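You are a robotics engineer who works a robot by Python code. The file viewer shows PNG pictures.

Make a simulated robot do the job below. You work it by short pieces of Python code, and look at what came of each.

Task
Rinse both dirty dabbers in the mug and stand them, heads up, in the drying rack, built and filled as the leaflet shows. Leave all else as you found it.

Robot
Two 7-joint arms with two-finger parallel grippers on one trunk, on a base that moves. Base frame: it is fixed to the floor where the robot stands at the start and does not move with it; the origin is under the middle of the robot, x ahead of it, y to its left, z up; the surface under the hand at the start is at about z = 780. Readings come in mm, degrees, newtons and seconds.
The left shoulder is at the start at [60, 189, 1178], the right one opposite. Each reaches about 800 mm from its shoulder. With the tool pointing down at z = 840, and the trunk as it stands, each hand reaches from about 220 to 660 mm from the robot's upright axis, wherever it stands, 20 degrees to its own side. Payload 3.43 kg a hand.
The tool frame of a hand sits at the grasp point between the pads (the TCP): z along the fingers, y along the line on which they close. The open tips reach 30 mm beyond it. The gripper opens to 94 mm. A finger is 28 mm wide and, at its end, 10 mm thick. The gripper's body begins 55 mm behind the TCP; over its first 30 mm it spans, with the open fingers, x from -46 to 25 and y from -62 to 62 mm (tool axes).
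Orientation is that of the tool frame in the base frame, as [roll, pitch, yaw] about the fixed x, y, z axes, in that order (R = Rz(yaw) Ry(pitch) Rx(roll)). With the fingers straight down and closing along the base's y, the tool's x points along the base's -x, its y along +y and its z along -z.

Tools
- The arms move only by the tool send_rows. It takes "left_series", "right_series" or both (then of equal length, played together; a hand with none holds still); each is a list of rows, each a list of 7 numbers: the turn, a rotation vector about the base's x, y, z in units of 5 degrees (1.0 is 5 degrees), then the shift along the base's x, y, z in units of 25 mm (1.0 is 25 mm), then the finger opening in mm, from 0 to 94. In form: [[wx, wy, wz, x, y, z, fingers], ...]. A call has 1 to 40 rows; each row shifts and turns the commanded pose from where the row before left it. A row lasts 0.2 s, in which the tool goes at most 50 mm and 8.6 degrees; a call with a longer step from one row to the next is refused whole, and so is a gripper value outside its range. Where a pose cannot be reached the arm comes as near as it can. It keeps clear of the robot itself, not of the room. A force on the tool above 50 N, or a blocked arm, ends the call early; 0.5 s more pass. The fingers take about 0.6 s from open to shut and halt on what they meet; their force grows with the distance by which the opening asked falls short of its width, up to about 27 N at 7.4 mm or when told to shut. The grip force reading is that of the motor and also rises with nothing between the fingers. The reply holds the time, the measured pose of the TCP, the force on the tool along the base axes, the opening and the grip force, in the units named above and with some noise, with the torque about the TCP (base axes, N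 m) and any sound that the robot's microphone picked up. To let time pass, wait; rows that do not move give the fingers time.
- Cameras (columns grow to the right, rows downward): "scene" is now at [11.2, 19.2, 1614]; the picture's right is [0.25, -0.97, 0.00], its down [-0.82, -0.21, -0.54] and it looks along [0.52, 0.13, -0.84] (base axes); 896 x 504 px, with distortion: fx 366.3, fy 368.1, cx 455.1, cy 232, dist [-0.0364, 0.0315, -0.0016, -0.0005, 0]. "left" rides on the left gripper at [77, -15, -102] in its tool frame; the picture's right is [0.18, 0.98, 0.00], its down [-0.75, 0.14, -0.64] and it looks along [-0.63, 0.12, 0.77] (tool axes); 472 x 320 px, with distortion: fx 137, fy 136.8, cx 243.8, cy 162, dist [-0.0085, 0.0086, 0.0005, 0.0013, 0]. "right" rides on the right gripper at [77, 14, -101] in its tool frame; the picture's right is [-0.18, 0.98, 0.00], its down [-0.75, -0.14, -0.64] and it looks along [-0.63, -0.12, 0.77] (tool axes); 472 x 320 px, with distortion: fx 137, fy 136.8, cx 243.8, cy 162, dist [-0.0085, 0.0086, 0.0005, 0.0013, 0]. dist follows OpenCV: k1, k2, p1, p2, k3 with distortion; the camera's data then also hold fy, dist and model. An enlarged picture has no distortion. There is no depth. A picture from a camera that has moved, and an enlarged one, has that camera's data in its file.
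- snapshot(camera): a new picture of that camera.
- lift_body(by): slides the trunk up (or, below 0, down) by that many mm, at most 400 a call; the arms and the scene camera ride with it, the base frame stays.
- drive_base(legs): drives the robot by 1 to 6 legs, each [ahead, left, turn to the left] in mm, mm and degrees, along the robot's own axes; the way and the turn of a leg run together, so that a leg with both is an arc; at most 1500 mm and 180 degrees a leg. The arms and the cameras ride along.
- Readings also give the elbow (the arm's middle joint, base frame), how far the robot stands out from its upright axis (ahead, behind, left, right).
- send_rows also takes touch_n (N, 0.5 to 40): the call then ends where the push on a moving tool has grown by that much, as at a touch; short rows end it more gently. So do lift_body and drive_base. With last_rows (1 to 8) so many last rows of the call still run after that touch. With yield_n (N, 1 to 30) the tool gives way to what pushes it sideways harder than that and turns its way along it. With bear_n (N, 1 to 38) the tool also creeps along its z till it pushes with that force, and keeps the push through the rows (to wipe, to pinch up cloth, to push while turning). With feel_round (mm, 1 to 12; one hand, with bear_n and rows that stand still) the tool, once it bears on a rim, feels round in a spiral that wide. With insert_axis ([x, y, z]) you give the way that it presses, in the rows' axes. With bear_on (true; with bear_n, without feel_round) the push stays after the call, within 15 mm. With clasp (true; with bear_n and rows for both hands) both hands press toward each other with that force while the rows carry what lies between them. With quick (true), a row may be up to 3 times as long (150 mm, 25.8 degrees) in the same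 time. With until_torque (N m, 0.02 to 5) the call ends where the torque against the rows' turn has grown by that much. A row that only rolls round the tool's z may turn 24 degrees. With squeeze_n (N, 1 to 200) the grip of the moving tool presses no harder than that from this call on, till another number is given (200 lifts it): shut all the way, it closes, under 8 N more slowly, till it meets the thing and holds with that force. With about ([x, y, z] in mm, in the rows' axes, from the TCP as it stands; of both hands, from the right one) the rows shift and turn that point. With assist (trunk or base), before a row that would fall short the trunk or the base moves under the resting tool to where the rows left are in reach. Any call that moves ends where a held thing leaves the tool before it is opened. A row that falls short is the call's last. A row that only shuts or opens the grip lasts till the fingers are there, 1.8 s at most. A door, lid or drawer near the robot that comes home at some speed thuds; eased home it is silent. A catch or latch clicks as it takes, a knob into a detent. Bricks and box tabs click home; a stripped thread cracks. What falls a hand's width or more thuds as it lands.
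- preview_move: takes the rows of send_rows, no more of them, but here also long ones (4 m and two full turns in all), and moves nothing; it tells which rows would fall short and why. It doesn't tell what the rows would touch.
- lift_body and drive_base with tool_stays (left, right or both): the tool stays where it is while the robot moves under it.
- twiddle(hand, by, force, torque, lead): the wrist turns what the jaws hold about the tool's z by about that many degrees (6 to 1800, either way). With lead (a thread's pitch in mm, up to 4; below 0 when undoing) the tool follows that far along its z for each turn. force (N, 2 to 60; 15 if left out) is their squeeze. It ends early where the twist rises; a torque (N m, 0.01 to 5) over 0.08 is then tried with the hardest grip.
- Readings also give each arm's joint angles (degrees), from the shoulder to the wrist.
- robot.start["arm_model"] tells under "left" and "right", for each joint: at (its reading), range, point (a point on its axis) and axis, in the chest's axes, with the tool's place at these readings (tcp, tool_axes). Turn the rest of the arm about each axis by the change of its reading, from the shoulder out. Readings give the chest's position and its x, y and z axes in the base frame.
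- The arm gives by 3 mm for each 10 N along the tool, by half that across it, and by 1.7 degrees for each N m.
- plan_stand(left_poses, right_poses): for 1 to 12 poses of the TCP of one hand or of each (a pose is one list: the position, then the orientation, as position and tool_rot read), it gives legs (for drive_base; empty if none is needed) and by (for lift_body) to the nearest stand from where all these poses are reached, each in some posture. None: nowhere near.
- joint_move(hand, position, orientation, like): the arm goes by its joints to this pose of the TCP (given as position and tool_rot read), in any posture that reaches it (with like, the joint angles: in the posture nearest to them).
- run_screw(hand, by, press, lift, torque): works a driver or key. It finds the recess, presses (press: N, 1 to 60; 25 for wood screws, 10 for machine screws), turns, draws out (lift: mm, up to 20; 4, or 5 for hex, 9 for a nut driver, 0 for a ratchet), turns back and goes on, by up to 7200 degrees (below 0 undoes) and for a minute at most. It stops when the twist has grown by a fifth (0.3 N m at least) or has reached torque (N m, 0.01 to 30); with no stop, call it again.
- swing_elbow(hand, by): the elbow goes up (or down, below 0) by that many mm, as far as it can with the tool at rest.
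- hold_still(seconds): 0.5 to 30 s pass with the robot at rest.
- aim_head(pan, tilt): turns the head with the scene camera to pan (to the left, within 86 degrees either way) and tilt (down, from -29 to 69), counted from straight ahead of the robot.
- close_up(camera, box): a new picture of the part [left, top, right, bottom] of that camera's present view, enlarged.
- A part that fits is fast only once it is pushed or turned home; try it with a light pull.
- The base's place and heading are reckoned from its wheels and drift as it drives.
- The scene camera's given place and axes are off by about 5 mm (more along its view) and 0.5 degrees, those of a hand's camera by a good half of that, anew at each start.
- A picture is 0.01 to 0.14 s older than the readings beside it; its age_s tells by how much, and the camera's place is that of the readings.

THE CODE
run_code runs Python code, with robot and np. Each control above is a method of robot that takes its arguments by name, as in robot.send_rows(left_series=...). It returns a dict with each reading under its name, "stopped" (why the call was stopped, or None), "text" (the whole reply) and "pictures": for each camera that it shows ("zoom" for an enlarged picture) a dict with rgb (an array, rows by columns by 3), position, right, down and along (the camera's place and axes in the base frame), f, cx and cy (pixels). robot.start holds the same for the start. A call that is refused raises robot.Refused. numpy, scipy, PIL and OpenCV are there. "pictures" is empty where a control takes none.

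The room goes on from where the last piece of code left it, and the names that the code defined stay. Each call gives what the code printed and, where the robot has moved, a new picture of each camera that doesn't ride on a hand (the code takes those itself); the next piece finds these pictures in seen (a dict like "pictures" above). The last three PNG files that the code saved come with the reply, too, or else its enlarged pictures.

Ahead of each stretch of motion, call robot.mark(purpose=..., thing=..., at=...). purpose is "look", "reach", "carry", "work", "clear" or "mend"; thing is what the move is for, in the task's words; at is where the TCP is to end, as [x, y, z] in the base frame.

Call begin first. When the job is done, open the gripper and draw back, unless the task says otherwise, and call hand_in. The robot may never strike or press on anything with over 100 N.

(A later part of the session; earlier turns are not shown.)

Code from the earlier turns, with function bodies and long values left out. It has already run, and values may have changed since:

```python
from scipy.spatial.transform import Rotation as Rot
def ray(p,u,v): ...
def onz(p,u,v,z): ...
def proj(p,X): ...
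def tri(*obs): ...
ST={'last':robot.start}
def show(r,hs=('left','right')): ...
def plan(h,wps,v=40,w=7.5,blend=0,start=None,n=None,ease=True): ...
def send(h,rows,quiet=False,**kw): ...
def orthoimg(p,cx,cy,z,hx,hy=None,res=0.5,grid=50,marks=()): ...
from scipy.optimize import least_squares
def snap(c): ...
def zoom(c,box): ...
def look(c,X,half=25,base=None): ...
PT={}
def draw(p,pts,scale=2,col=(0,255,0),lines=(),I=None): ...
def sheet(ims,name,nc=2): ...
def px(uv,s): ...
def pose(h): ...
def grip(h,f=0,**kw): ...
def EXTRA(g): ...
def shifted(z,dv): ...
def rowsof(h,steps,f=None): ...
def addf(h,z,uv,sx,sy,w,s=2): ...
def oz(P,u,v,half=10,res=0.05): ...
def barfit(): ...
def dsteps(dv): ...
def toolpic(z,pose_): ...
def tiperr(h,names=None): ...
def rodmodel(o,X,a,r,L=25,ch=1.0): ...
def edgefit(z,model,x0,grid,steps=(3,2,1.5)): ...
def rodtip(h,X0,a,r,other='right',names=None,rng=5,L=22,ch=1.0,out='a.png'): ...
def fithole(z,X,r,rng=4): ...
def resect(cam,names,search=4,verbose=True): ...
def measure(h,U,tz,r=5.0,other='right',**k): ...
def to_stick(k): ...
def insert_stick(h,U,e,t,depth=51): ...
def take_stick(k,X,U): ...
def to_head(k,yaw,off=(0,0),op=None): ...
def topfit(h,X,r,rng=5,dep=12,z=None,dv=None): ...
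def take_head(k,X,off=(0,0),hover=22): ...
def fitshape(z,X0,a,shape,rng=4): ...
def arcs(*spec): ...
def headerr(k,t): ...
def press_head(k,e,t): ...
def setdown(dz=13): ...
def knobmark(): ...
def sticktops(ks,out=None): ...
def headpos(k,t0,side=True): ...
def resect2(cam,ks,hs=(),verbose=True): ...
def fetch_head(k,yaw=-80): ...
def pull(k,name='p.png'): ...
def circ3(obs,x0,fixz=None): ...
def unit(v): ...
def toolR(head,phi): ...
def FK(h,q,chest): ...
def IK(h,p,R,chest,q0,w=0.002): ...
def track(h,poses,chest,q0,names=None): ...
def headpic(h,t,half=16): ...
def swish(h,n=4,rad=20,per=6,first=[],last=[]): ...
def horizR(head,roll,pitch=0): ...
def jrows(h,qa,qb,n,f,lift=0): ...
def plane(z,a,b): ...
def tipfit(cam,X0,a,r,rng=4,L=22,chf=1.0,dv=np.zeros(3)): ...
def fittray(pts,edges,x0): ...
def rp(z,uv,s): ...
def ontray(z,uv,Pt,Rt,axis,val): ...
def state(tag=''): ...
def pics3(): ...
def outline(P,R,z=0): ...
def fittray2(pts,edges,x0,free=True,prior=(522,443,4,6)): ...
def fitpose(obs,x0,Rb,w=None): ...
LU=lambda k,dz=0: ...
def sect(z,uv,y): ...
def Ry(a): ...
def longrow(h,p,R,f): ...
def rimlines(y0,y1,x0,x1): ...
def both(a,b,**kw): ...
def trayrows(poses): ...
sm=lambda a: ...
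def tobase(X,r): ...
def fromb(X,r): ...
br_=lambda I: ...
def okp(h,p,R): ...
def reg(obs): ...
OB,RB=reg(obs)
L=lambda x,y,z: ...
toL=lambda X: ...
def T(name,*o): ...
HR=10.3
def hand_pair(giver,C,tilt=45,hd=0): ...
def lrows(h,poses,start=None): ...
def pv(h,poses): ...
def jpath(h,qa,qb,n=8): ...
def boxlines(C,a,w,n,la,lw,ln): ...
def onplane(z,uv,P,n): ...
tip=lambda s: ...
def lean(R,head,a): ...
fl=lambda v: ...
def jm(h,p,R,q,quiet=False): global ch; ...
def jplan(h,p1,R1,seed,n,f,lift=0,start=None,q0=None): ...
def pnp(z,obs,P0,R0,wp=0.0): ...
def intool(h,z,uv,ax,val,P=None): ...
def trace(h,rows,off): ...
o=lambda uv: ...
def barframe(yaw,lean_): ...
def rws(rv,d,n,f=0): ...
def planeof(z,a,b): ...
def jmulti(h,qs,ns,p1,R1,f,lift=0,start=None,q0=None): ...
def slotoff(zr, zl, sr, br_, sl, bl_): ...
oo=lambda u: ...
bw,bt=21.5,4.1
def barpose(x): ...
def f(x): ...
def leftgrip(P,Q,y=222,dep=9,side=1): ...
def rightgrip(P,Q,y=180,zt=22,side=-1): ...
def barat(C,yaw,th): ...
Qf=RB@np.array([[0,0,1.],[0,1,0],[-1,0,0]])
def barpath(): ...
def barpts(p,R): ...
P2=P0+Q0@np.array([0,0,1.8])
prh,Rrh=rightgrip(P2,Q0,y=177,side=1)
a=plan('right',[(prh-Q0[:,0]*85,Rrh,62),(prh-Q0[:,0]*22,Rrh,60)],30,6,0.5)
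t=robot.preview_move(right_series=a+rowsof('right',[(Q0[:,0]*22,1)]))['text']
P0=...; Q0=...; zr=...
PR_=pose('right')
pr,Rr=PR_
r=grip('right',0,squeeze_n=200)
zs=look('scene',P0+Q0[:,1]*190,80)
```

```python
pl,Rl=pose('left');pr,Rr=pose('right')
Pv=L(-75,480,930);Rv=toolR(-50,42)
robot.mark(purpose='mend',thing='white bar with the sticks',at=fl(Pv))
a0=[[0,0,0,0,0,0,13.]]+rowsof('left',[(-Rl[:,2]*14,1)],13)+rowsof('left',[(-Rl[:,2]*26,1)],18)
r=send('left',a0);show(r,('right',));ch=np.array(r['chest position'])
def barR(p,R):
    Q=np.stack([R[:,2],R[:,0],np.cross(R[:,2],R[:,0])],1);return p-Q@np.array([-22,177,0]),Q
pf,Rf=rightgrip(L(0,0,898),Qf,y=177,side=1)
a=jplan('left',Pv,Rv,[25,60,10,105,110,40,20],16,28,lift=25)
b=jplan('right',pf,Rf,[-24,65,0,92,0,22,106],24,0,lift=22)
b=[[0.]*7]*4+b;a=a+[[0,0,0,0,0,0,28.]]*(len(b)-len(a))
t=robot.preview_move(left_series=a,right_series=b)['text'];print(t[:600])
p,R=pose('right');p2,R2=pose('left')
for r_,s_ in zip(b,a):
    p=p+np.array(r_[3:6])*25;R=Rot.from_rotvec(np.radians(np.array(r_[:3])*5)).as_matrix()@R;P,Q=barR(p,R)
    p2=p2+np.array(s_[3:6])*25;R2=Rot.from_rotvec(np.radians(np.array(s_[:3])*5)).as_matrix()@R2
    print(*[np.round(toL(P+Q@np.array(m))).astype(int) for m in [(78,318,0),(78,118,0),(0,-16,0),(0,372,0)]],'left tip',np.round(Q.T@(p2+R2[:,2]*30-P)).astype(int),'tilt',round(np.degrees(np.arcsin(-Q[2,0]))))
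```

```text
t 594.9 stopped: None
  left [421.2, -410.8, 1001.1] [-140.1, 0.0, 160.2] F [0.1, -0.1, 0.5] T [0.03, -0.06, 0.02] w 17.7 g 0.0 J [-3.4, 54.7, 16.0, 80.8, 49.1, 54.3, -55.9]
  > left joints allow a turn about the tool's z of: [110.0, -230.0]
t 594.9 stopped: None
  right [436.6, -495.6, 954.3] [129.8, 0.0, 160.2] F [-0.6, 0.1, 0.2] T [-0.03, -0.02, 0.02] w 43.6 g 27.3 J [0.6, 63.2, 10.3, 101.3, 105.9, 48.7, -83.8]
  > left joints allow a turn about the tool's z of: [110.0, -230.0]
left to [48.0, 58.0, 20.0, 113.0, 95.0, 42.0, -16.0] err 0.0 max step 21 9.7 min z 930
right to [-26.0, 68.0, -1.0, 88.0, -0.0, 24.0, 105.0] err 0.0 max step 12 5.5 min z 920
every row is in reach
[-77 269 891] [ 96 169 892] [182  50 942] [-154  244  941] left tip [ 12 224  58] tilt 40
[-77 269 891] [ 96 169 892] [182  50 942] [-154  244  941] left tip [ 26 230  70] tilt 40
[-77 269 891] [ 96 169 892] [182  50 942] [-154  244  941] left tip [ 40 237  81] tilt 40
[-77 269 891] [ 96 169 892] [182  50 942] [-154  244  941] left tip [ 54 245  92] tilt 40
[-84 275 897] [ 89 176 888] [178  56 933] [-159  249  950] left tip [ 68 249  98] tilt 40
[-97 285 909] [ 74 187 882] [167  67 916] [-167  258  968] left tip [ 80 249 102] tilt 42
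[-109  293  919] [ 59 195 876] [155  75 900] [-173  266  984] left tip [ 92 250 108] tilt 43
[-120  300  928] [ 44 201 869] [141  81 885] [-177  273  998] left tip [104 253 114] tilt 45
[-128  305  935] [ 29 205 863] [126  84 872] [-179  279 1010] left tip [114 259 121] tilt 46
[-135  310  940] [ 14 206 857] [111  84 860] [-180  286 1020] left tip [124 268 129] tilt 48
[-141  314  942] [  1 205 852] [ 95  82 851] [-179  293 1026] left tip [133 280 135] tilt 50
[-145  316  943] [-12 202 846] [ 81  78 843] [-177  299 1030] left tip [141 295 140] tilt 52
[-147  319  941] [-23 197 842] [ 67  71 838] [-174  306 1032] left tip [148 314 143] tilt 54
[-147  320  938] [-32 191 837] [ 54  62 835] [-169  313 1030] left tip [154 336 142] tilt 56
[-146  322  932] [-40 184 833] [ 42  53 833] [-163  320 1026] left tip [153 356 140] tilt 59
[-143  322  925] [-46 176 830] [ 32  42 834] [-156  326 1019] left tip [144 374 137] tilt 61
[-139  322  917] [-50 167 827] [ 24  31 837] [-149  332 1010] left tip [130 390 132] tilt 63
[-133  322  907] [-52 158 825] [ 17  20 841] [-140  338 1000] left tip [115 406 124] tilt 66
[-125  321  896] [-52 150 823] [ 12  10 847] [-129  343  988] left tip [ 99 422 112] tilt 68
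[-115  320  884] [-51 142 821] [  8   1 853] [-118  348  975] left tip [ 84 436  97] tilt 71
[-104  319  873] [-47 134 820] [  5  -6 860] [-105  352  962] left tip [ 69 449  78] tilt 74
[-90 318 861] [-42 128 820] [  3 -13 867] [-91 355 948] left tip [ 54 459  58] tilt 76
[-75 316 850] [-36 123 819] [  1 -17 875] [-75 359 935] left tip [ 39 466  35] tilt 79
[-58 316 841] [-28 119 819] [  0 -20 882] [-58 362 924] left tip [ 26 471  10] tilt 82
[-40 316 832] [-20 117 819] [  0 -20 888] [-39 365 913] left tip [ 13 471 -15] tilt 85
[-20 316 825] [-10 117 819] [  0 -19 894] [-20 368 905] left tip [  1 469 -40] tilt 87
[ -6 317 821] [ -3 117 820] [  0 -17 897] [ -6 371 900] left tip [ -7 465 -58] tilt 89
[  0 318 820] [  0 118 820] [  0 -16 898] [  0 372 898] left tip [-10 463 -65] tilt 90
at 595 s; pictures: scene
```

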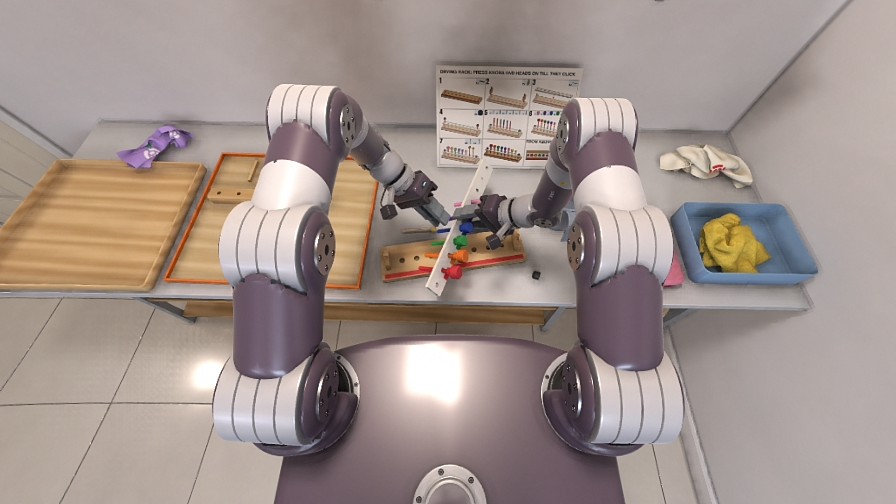

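```python
Cf=L(0,200,898)
W3=[barat([420,-465,942],62,58),barat([420,-450,936],42,76),barat(Cf+[0,0,24],18,88),barat(Cf,HR,90)]
print(W3[-1][1]-Qf)
wr=[(*rightgrip(P,Q,y=177,side=1),0) for P,Q in W3]
b=[[0.]*7]*2+plan('right',wr,20,4.8,0.8)
a=jplan('left',Pv,Rv,[45,58,20,113,95,42,-16],19,28,lift=25);a=a+[[0,0,0,0,0,0,28.]]*(len(b)-len(a))
b=b+[[0.]*7]*(len(a)-len(b))
t=robot.preview_move(left_series=a,right_series=b)['text'];print(len(b),t[:600])
p,R=pose('right');p2,R2=pose('left')
for r_,s_ in zip(b,a):
    p=p+np.array(r_[3:6])*25;R=Rot.from_rotvec(np.radians(np.array(r_[:3])*5)).as_matrix()@R;P,Q=barR(p,R)
    p2=p2+np.array(s_[3:6])*25;R2=Rot.from_rotvec(np.radians(np.array(s_[:3])*5)).as_matrix()@R2
    print(*[np.round(toL(P+Q@np.array(m))).astype(int) for m in [(78,318,0),(78,118,0),(0,-16,0),(0,372,0)]],'left tip',np.round(Q.T@(p2+R2[:,2]*30-P)).astype(int))
```

```text
[[ 0. -0. -0.]
 [ 0. -0.  0.]
 [-0.  0.  0.]]
left to [48.0, 58.0, 20.0, 113.0, 95.0, 42.0, -16.0] err 0.0 max step 18 8.1 min z 930
21 every row is in reach
[-77 269 891] [ 96 169 892] [182  50 942] [-154  244  941] left tip [ 11 223  57]
[-77 269 891] [ 96 169 892] [182  50 942] [-154  244  941] left tip [ 23 228  67]
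[-76 270 889] [ 95 167 889] [180  48 941] [-152  248  941] left tip [ 30 235  76]
[-75 271 886] [ 93 162 885] [177  44 941] [-149  254  942] left tip [ 33 244  87]
[-73 271 882] [ 91 157 881] [173  39 941] [-146  261  942] left tip [ 35 254  97]
[-72 271 879] [ 88 151 878] [168  35 941] [-143  267  942] left tip [ 34 266 106]
[-71 272 875] [ 85 146 875] [163  30 941] [-138  274  942] left tip [ 33 279 115]
[-67 276 873] [ 81 141 871] [155  23 939] [-131  284  942] left tip [ 31 297 118]
[-63 279 871] [ 77 136 868] [147  16 937] [-123  295  942] left tip [ 27 315 119]
[-58 283 868] [ 72 131 865] [137  10 936] [-115  304  941] left tip [ 24 335 118]
[-54 286 865] [ 66 127 863] [128   4 935] [-106  313  940] left tip [ 19 355 114]
[-50 289 862] [ 60 122 861] [117  -1 936] [-98 322 937] left tip [ 15 376 107]
[-46 293 859] [ 54 119 859] [106  -6 934] [-88 331 935] left tip [ 12 396  95]
[-40 299 857] [ 47 118 855] [ 92  -9 931] [-76 340 934] left tip [ 11 415  77]
[-34 304 854] [ 40 118 852] [ 78 -12 928] [-64 349 932] left tip [ 11 433  57]
[-27 308 852] [ 32 117 849] [ 63 -14 925] [-52 356 930] left tip [ 11 449  32]
[-21 313 848] [ 24 118 847] [ 49 -15 924] [-39 363 927] left tip [ 12 461   5]
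[-15 316 844] [ 16 118 843] [ 33 -15 921] [-27 369 922] left tip [ 11 467 -21]
[ -8 318 834] [  8 118 834] [ 17 -15 912] [-14 371 912] left tip [  3 467 -44]
[ -2 318 824] [  2 118 824] [  5 -16 902] [ -4 372 902] left tip [ -6 464 -59]
[  0 318 820] [  0 118 820] [  0 -16 898] [  0 372 898] left tip [-10 463 -65]
at 595 s; pictures: scene
```

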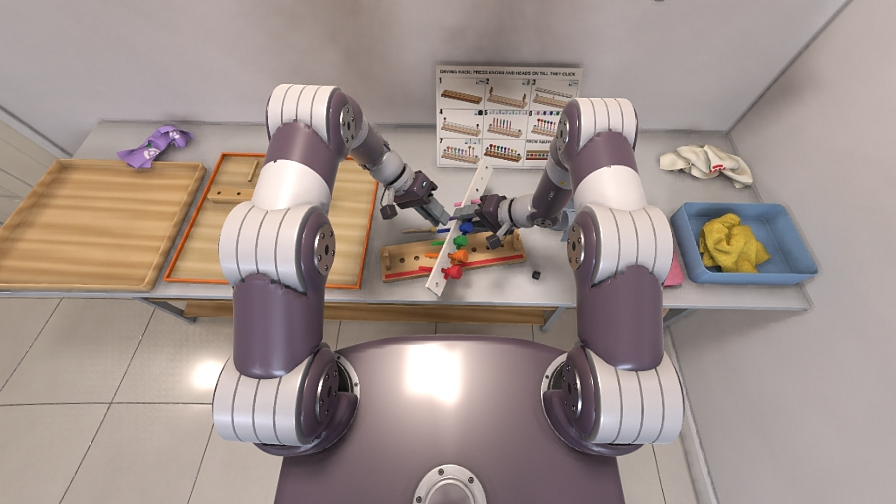

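```python
robot.mark(purpose='mend',thing='white bar with the sticks',at=fl(rightgrip(L(0,0,834),Qf,y=177,side=1)[0]))
r=both(a,b);ch=np.array(r['chest position'])
zs=zoom('scene',[365,195,545,296]);draw(zs,[],1.8).save('a.png');bl=snap('left');br=snap('right');sheet([draw(bl,[],2),draw(br,[],2)],'b.png')
```

```text
t 600.0 stopped: None
  left [293.6, -170.0, 931.1] [-179.6, -41.9, -50.4] F [-0.5, 0.2, -0.2] T [0.0, -0.01, 0.0] w 27.7 g 0.2 J [45.8, 53.2, 27.8, 109.1, 95.3, 41.8, -15.8]
  right [424.5, -451.5, 920.0] [-179.7, 0.0, 100.3] F [-0.1, 0.6, -2.5] T [-0.03, -0.05, -0.02] w 43.6 g 26.3 J [-24.5, 74.5, -13.1, 95.1, 0.2, 23.6, 104.7]
  > left joints allow a turn about the tool's z of: [190.0, -190.0]
  > right joints allow a turn about the tool's z of: [60.0, -270.0]
at 600 s; pictures: scene, a.png, b.png
```

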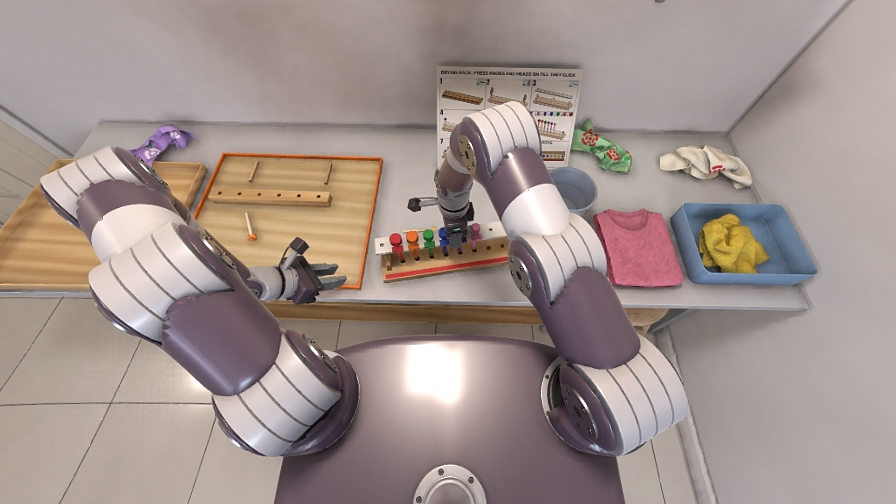

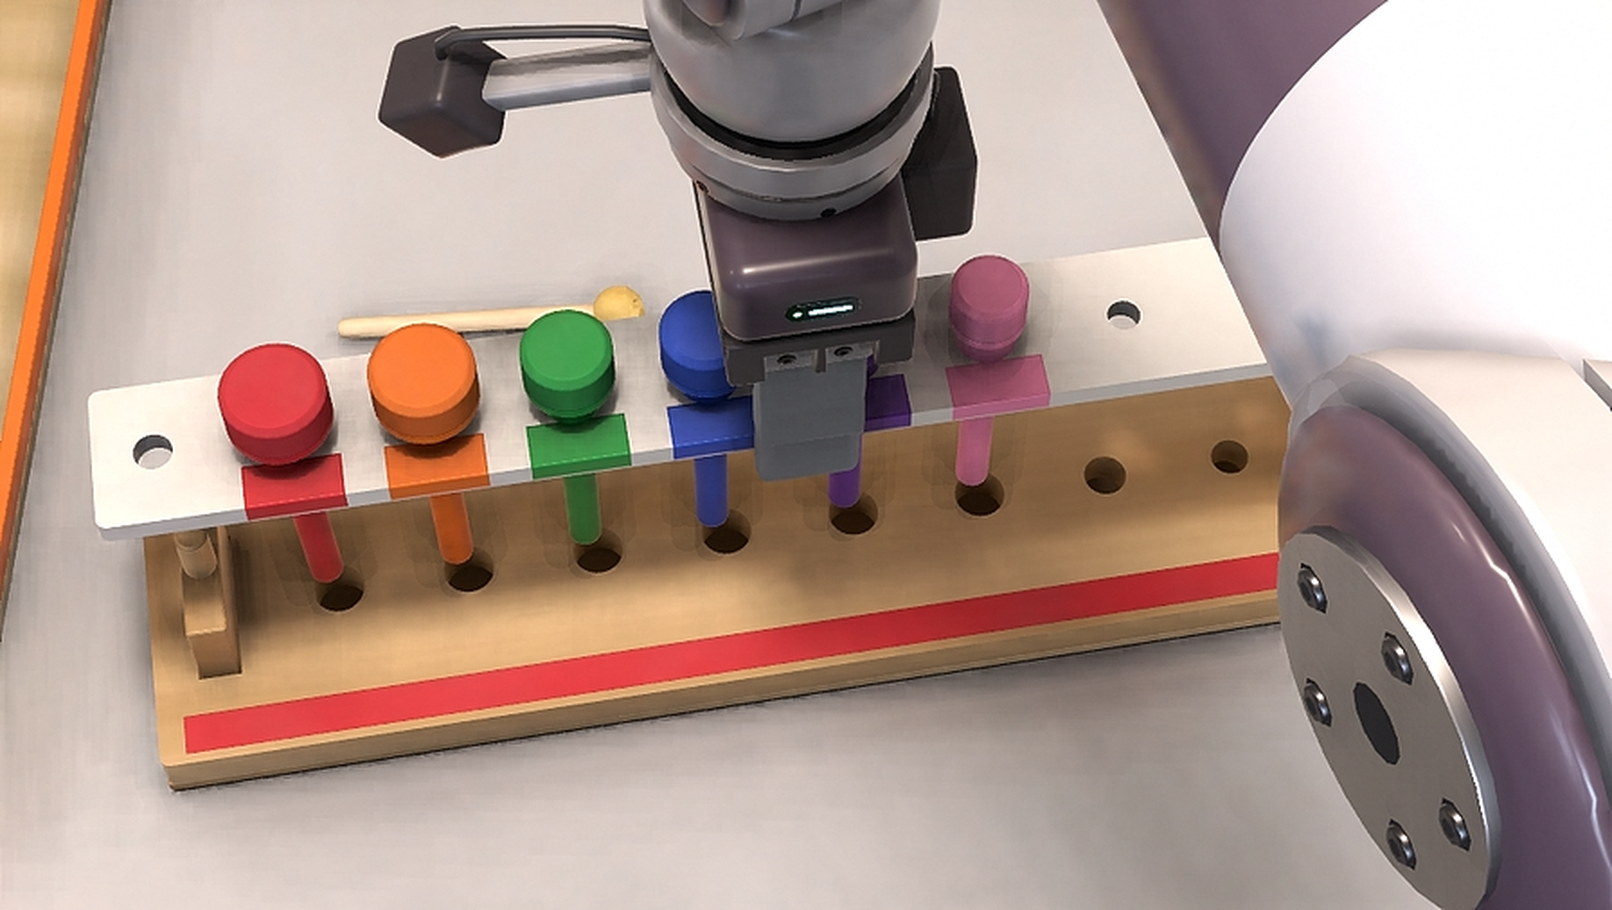

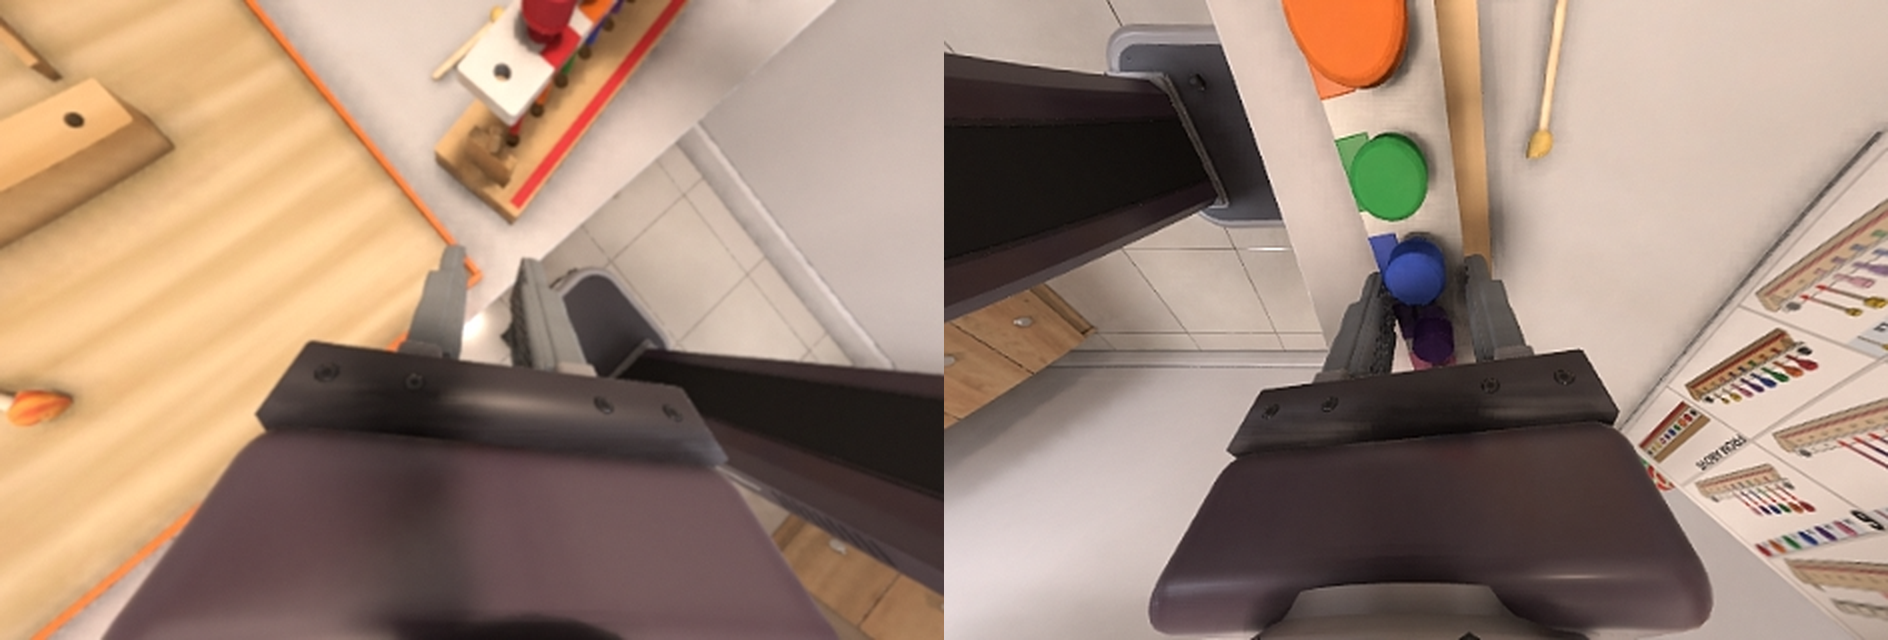

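```python
def barfit(show_=True):
    ds=resect('scene',['B1','B2','B3','B4','B6','B7','B8'],verbose=False);dl=resect('left',['B1','B2','B3','B4'],verbose=False);print('ds',ds,'dl',dl,ST['nres'])
    P,Q=barR(*pose('right'));out={};ims=[]
    for nm,y,r_,cams in [('U0',356,5.5,('scene','left')),('U7',78,4.7,('scene',))]:
        X=P+Q@np.array([-bt,y,0]);obs=[]
        for c,d in zip(cams,(ds,dl)):
            z=shifted(look(c,X,16),d);C,inl=fithole(z,X,r_,6);obs.append((z,*proj(z,C)));print(nm,c,toL(C),'inl %.2f'%inl)
            ims.append(orthoimg(z,C[0],C[1],C[2],12,12,0.08,0,[(C[0],C[1],r_)]))
        out[nm]=obs
    X,e=tri(*out['U0']);print('U0 tri',toL(X),e,'model',toL(P+Q@np.array([-bt,356,0])),toL(P+Q@np.array([-bt,78,0])))
    sheet(ims,'c.png',3);return X,out,ds,dl
XU0,ob_,ds,dl=barfit()
zl=shifted(look('left',L(0,300,820),50),dl);draw(zl,[PT['B1'],PT['B2'],PT['B3'],PT['PL']],3).save('a.png')
zs2=shifted(look('scene',L(0,300,830),50),ds);draw(zs2,[PT['B1'],PT['B2'],PT['B3'],PT['PL']],1.8).save('b.png')
```

```text
ds [0.09 0.18 0.03] dl [0.11 1.42 0.27] 3
U0 scene [ -0.23 357.98 901.7 ] inl 1.00
U0 left [  0.16 362.38 901.7 ] inl 1.00
U7 scene [  3.    80.44 901.92] inl 0.36
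U0 tri [  2.18 358.54 897.37] [0.0, 0.0] model [  3.18 356.3  901.7 ] [  4.08  78.31 901.92]
at 600 s; pictures: c.png, a.png, b.png
```

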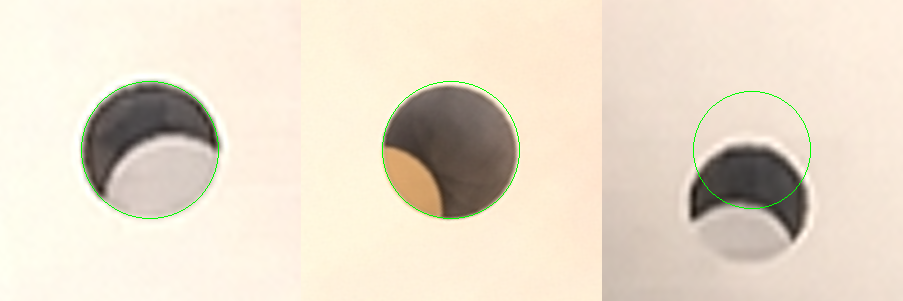

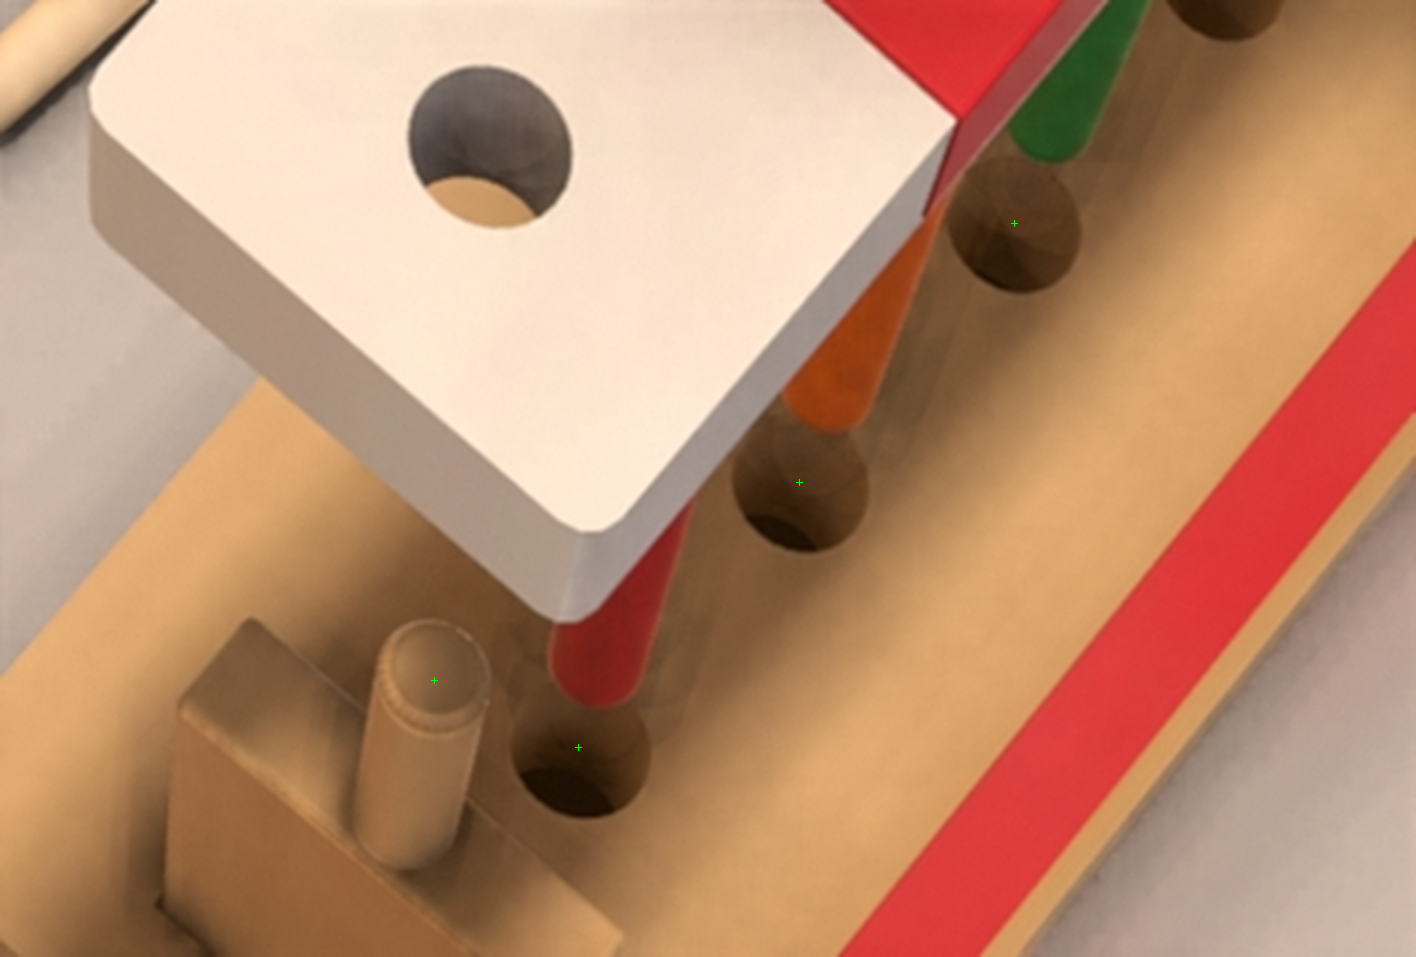

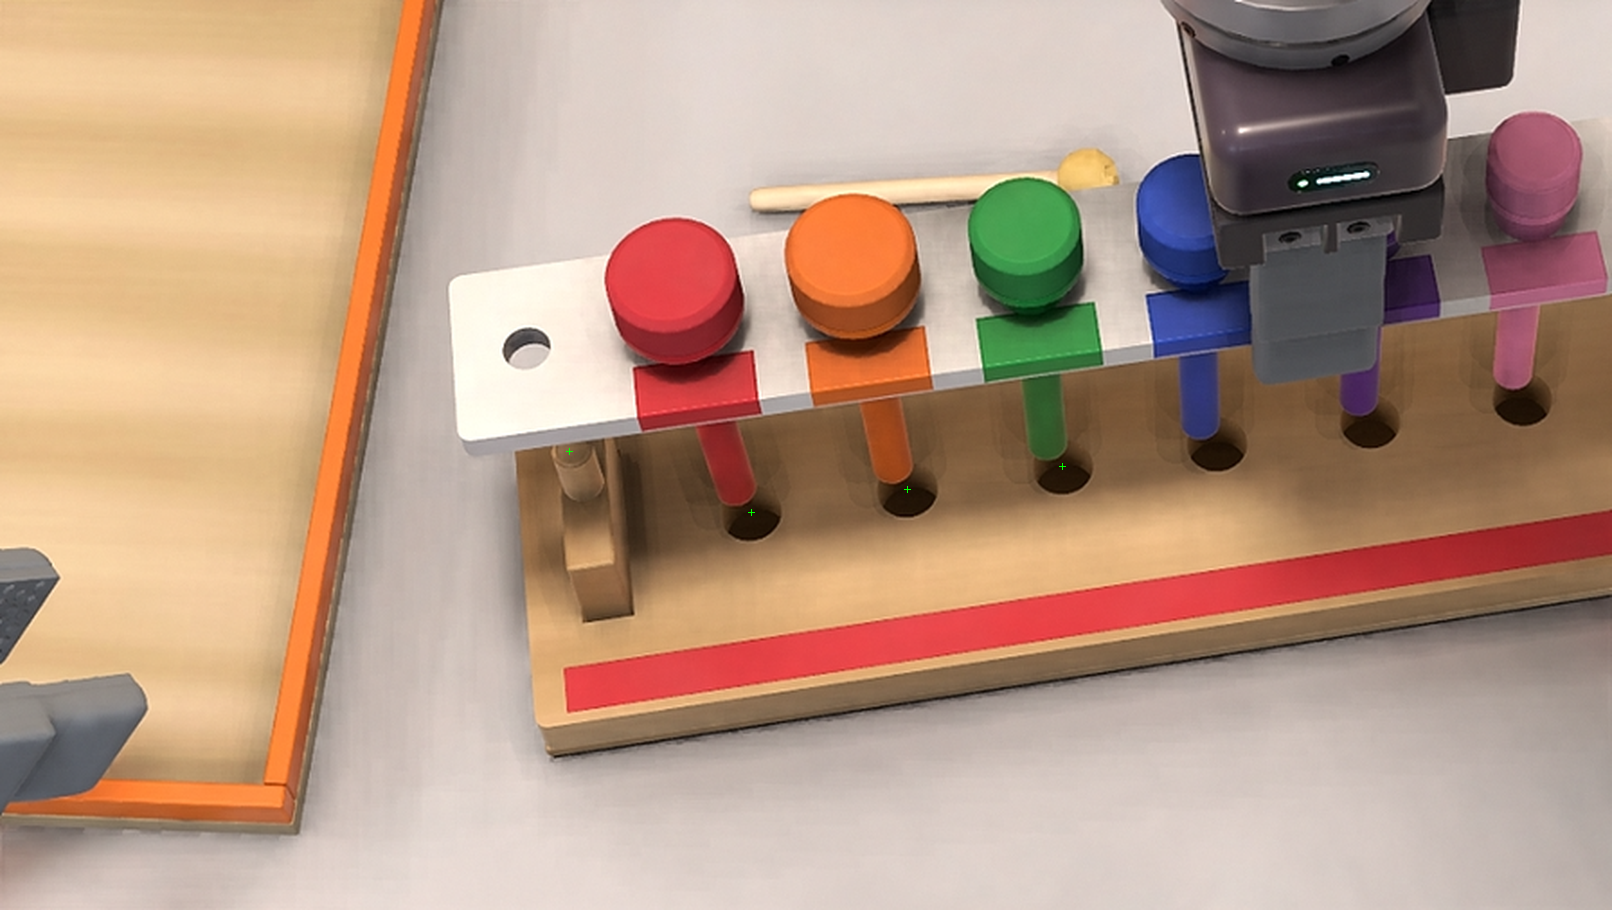

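```python
P,Q=barR(*pose('right'))
zr=look('right',P+Q@np.array([-bt,235,-10]),42);zs3=shifted(look('scene',P+Q@np.array([-bt,235,-10]),42),ds)
draw(zr,[],2.6).save('a.png');draw(zs3,[],1.8).save('b.png')
zs4=shifted(look('scene',P+Q@np.array([-bt,100,-10]),42),ds);draw(zs4,[],1.8).save('c.png')
```

```text
at 600 s; pictures: a.png, b.png, c.png
```

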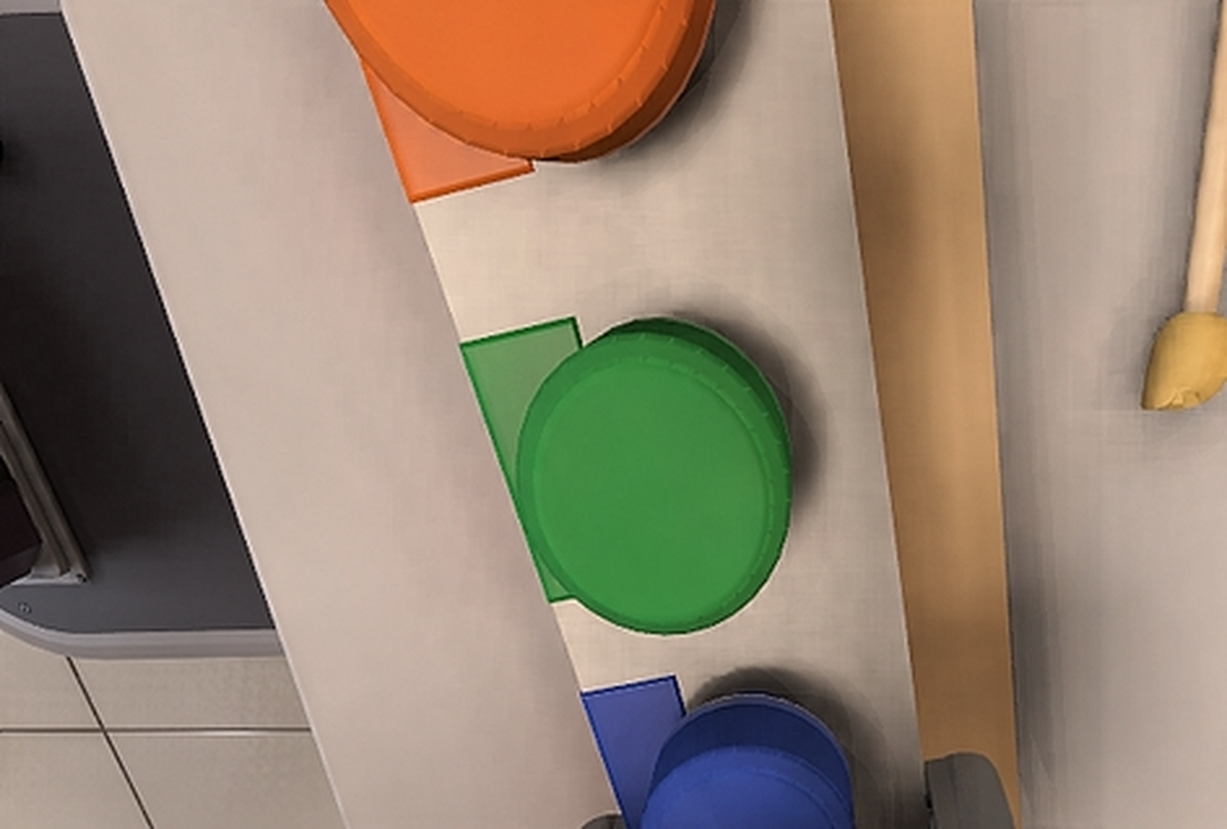

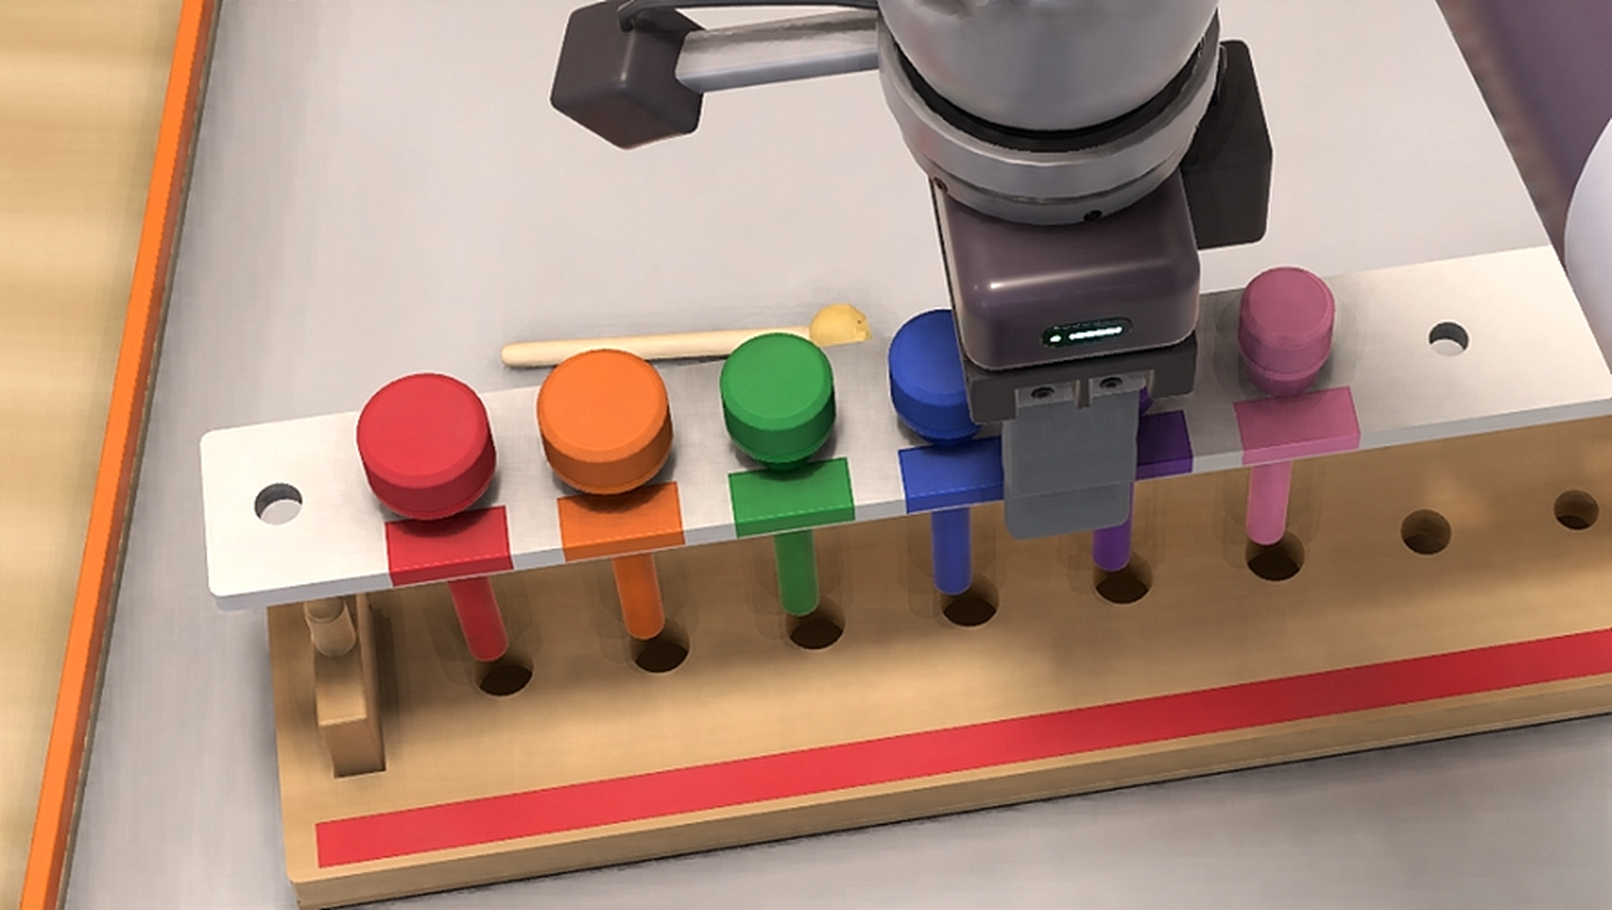

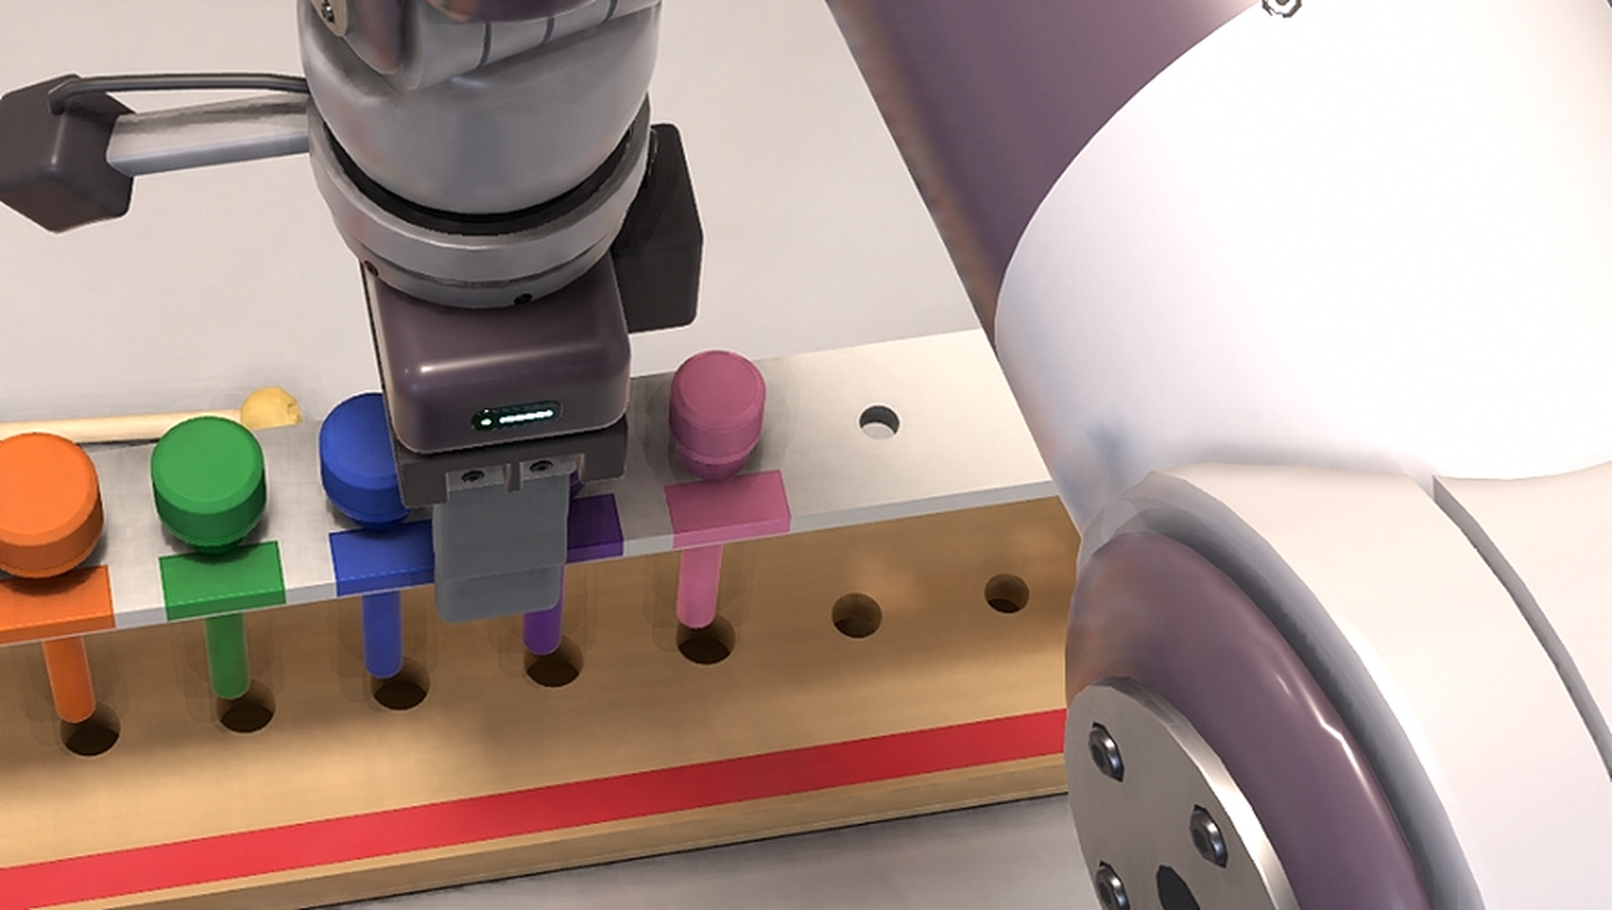

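```python
from scipy.ndimage import map_coordinates,gaussian_filter1d
def edgeline(z,a,b,s,w=3.0,n=40):
    a=np.array(px(a,s));b=np.array(px(b,s));d=unit(b-a);nn=np.array([-d[1],d[0]]);im=z['rgb'].astype(float);P=[]
    for t in np.linspace(0.03,0.97,n):
        k=np.arange(-w,w+.01,.1);q=a+(b-a)*t+k[:,None]*nn
        pr=np.stack([map_coordinates(im[...,c],[q[:,1],q[:,0]],order=1,mode='nearest') for c in range(3)],1);g=np.linalg.norm(gaussian_filter1d(pr,5,axis=0,order=1,mode='nearest'),axis=1)
        P.append(q[g.argmax()])
    P=np.array(P);t=(P-a)@d;e=(P-a)@nn;s_=least_squares(lambda x:x[0]+x[1]*t-e,[0,0],loss='cauchy',f_scale=.2)
    A=a+nn*s_.x[0];B=b+nn*(s_.x[0]+s_.x[1]*np.linalg.norm(b-a));print('  edge inl %.2f'%np.mean(abs(s_.fun)<.4));return A,B
def pn(z,A,B): return unit(np.cross(ray(z,*A)[1],ray(z,*B)[1]))
e1=edgeline(zr,(362,58),(618,795),2.6);e2=edgeline(zr,(831,2),(921,745),2.6);e3=edgeline(zr,(972,2),(1018,820),2.6)
d=unit(np.cross(pn(zr,*e1),pn(zr,*e2)));d=RB.T@d;d*=np.sign(d[1]);print('bar dir',d,'yaw',np.degrees(-d[0]),'pitch',np.degrees(d[2]))
b1,b2=[toL(onz(zr,*u,800.2)) for u in e3];print('base edge',b1,b2,np.degrees(-(b1-b2)[0]/(b1-b2)[1]))
for nm,u,v in [('or',(535,172),(678,482)),('gr',(576,317),(729,476)),('bl',(675,675),(899,450))]: T(nm,(zr,u,2.6),(zs3,v,1.8))
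T('red tip',(zl,(595,660),3),(zs3,(488,645),1.8));T('or tip',(zl,(828,392),3),(zs3,(645,622),1.8));T('gr tip',(zl,(1050,125),3),(zs3,(798,598),1.8))
T('peg',(zl,(435,671),3),(zs2,(572,453),1.8))
```

```text
edge inl 0.68
  edge inl 1.00
  edge inl 0.97
bar dir [0. 1. 0.] yaw -0.1111853449330931 pitch 0.17925162175316448
base edge [ 51.29 278.18 800.2 ] [ 51.38 126.25 800.2 ] 0.03529957849719317
or [ -5.9 266.2 895. ] [0.1, 0.1]
gr [ -6.  254.  894.6] [0.3, 0.3]
bl [ -6.  213.7 895.8] [0.5, 0.5]
red tip [ -0.1 320.  814.5] [0.2, 0.2]
or tip [ -0.3 280.4 814.1] [0.1, 0.1]
gr tip [ -0.2 241.5 814.6] [0.3, 0.3]
peg [ -0.8 355.9 848.8] [0.5, 0.5]
at 600 s; pictures: none, as the robot has not moved
```

```python
a=rws([0,0,0.16],RB@np.array([-0.3,-2.4,-7]),2)+rws([0,0,0],[0,0,-15],3)+rws([0,0,0],RB@np.array([-2.2,0,-9]),2)+rws([0,0,0],[0,0,-6],2)+rws([0,0,0],[0,0,0],1)
r=send('right',a,touch_n=4)
XU0,ob_,ds,dl=barfit()
zs=zoom('scene',[365,205,545,306]);draw(zs,[],1.8).save('a.png')
zl=shifted(look('left',L(0,330,840),40),dl);draw(zl,[PT['PL']],2.5).save('b.png')
```

```text
t 602.2 stopped: None
  right [420.2, -455.2, 881.6] [-179.7, 0.0, 100.3] F [0.4, 0.5, -0.9] T [0.03, 0.0, -0.03] w 43.6 g 27.1 J [-24.4, 79.2, -11.5, 91.8, 0.3, 20.7, 104.6]
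  > right joints allow a turn about the tool's z of: [70.0, -270.0]
 resect left [] [0.0, 0.0, 0.0, 0.0, 0.0, 0.0] maxres 0.0
ds [0.14 0.2  0.06] dl [0. 0. 0.] 0
U0 scene [ -4.46 356.55 864.12] inl 1.00
U0 left [ -4.46 358.04 864.12] inl 1.00
U7 scene [ -5.59  79.58 864.36] inl 1.00
U0 tri [ -3.74 356.77 862.47] [0.1, 0.1] model [ -2.81 355.31 864.12] [ -1.96  77.32 864.36]
at 602 s; pictures: scene, c.png, a.png, b.png
```

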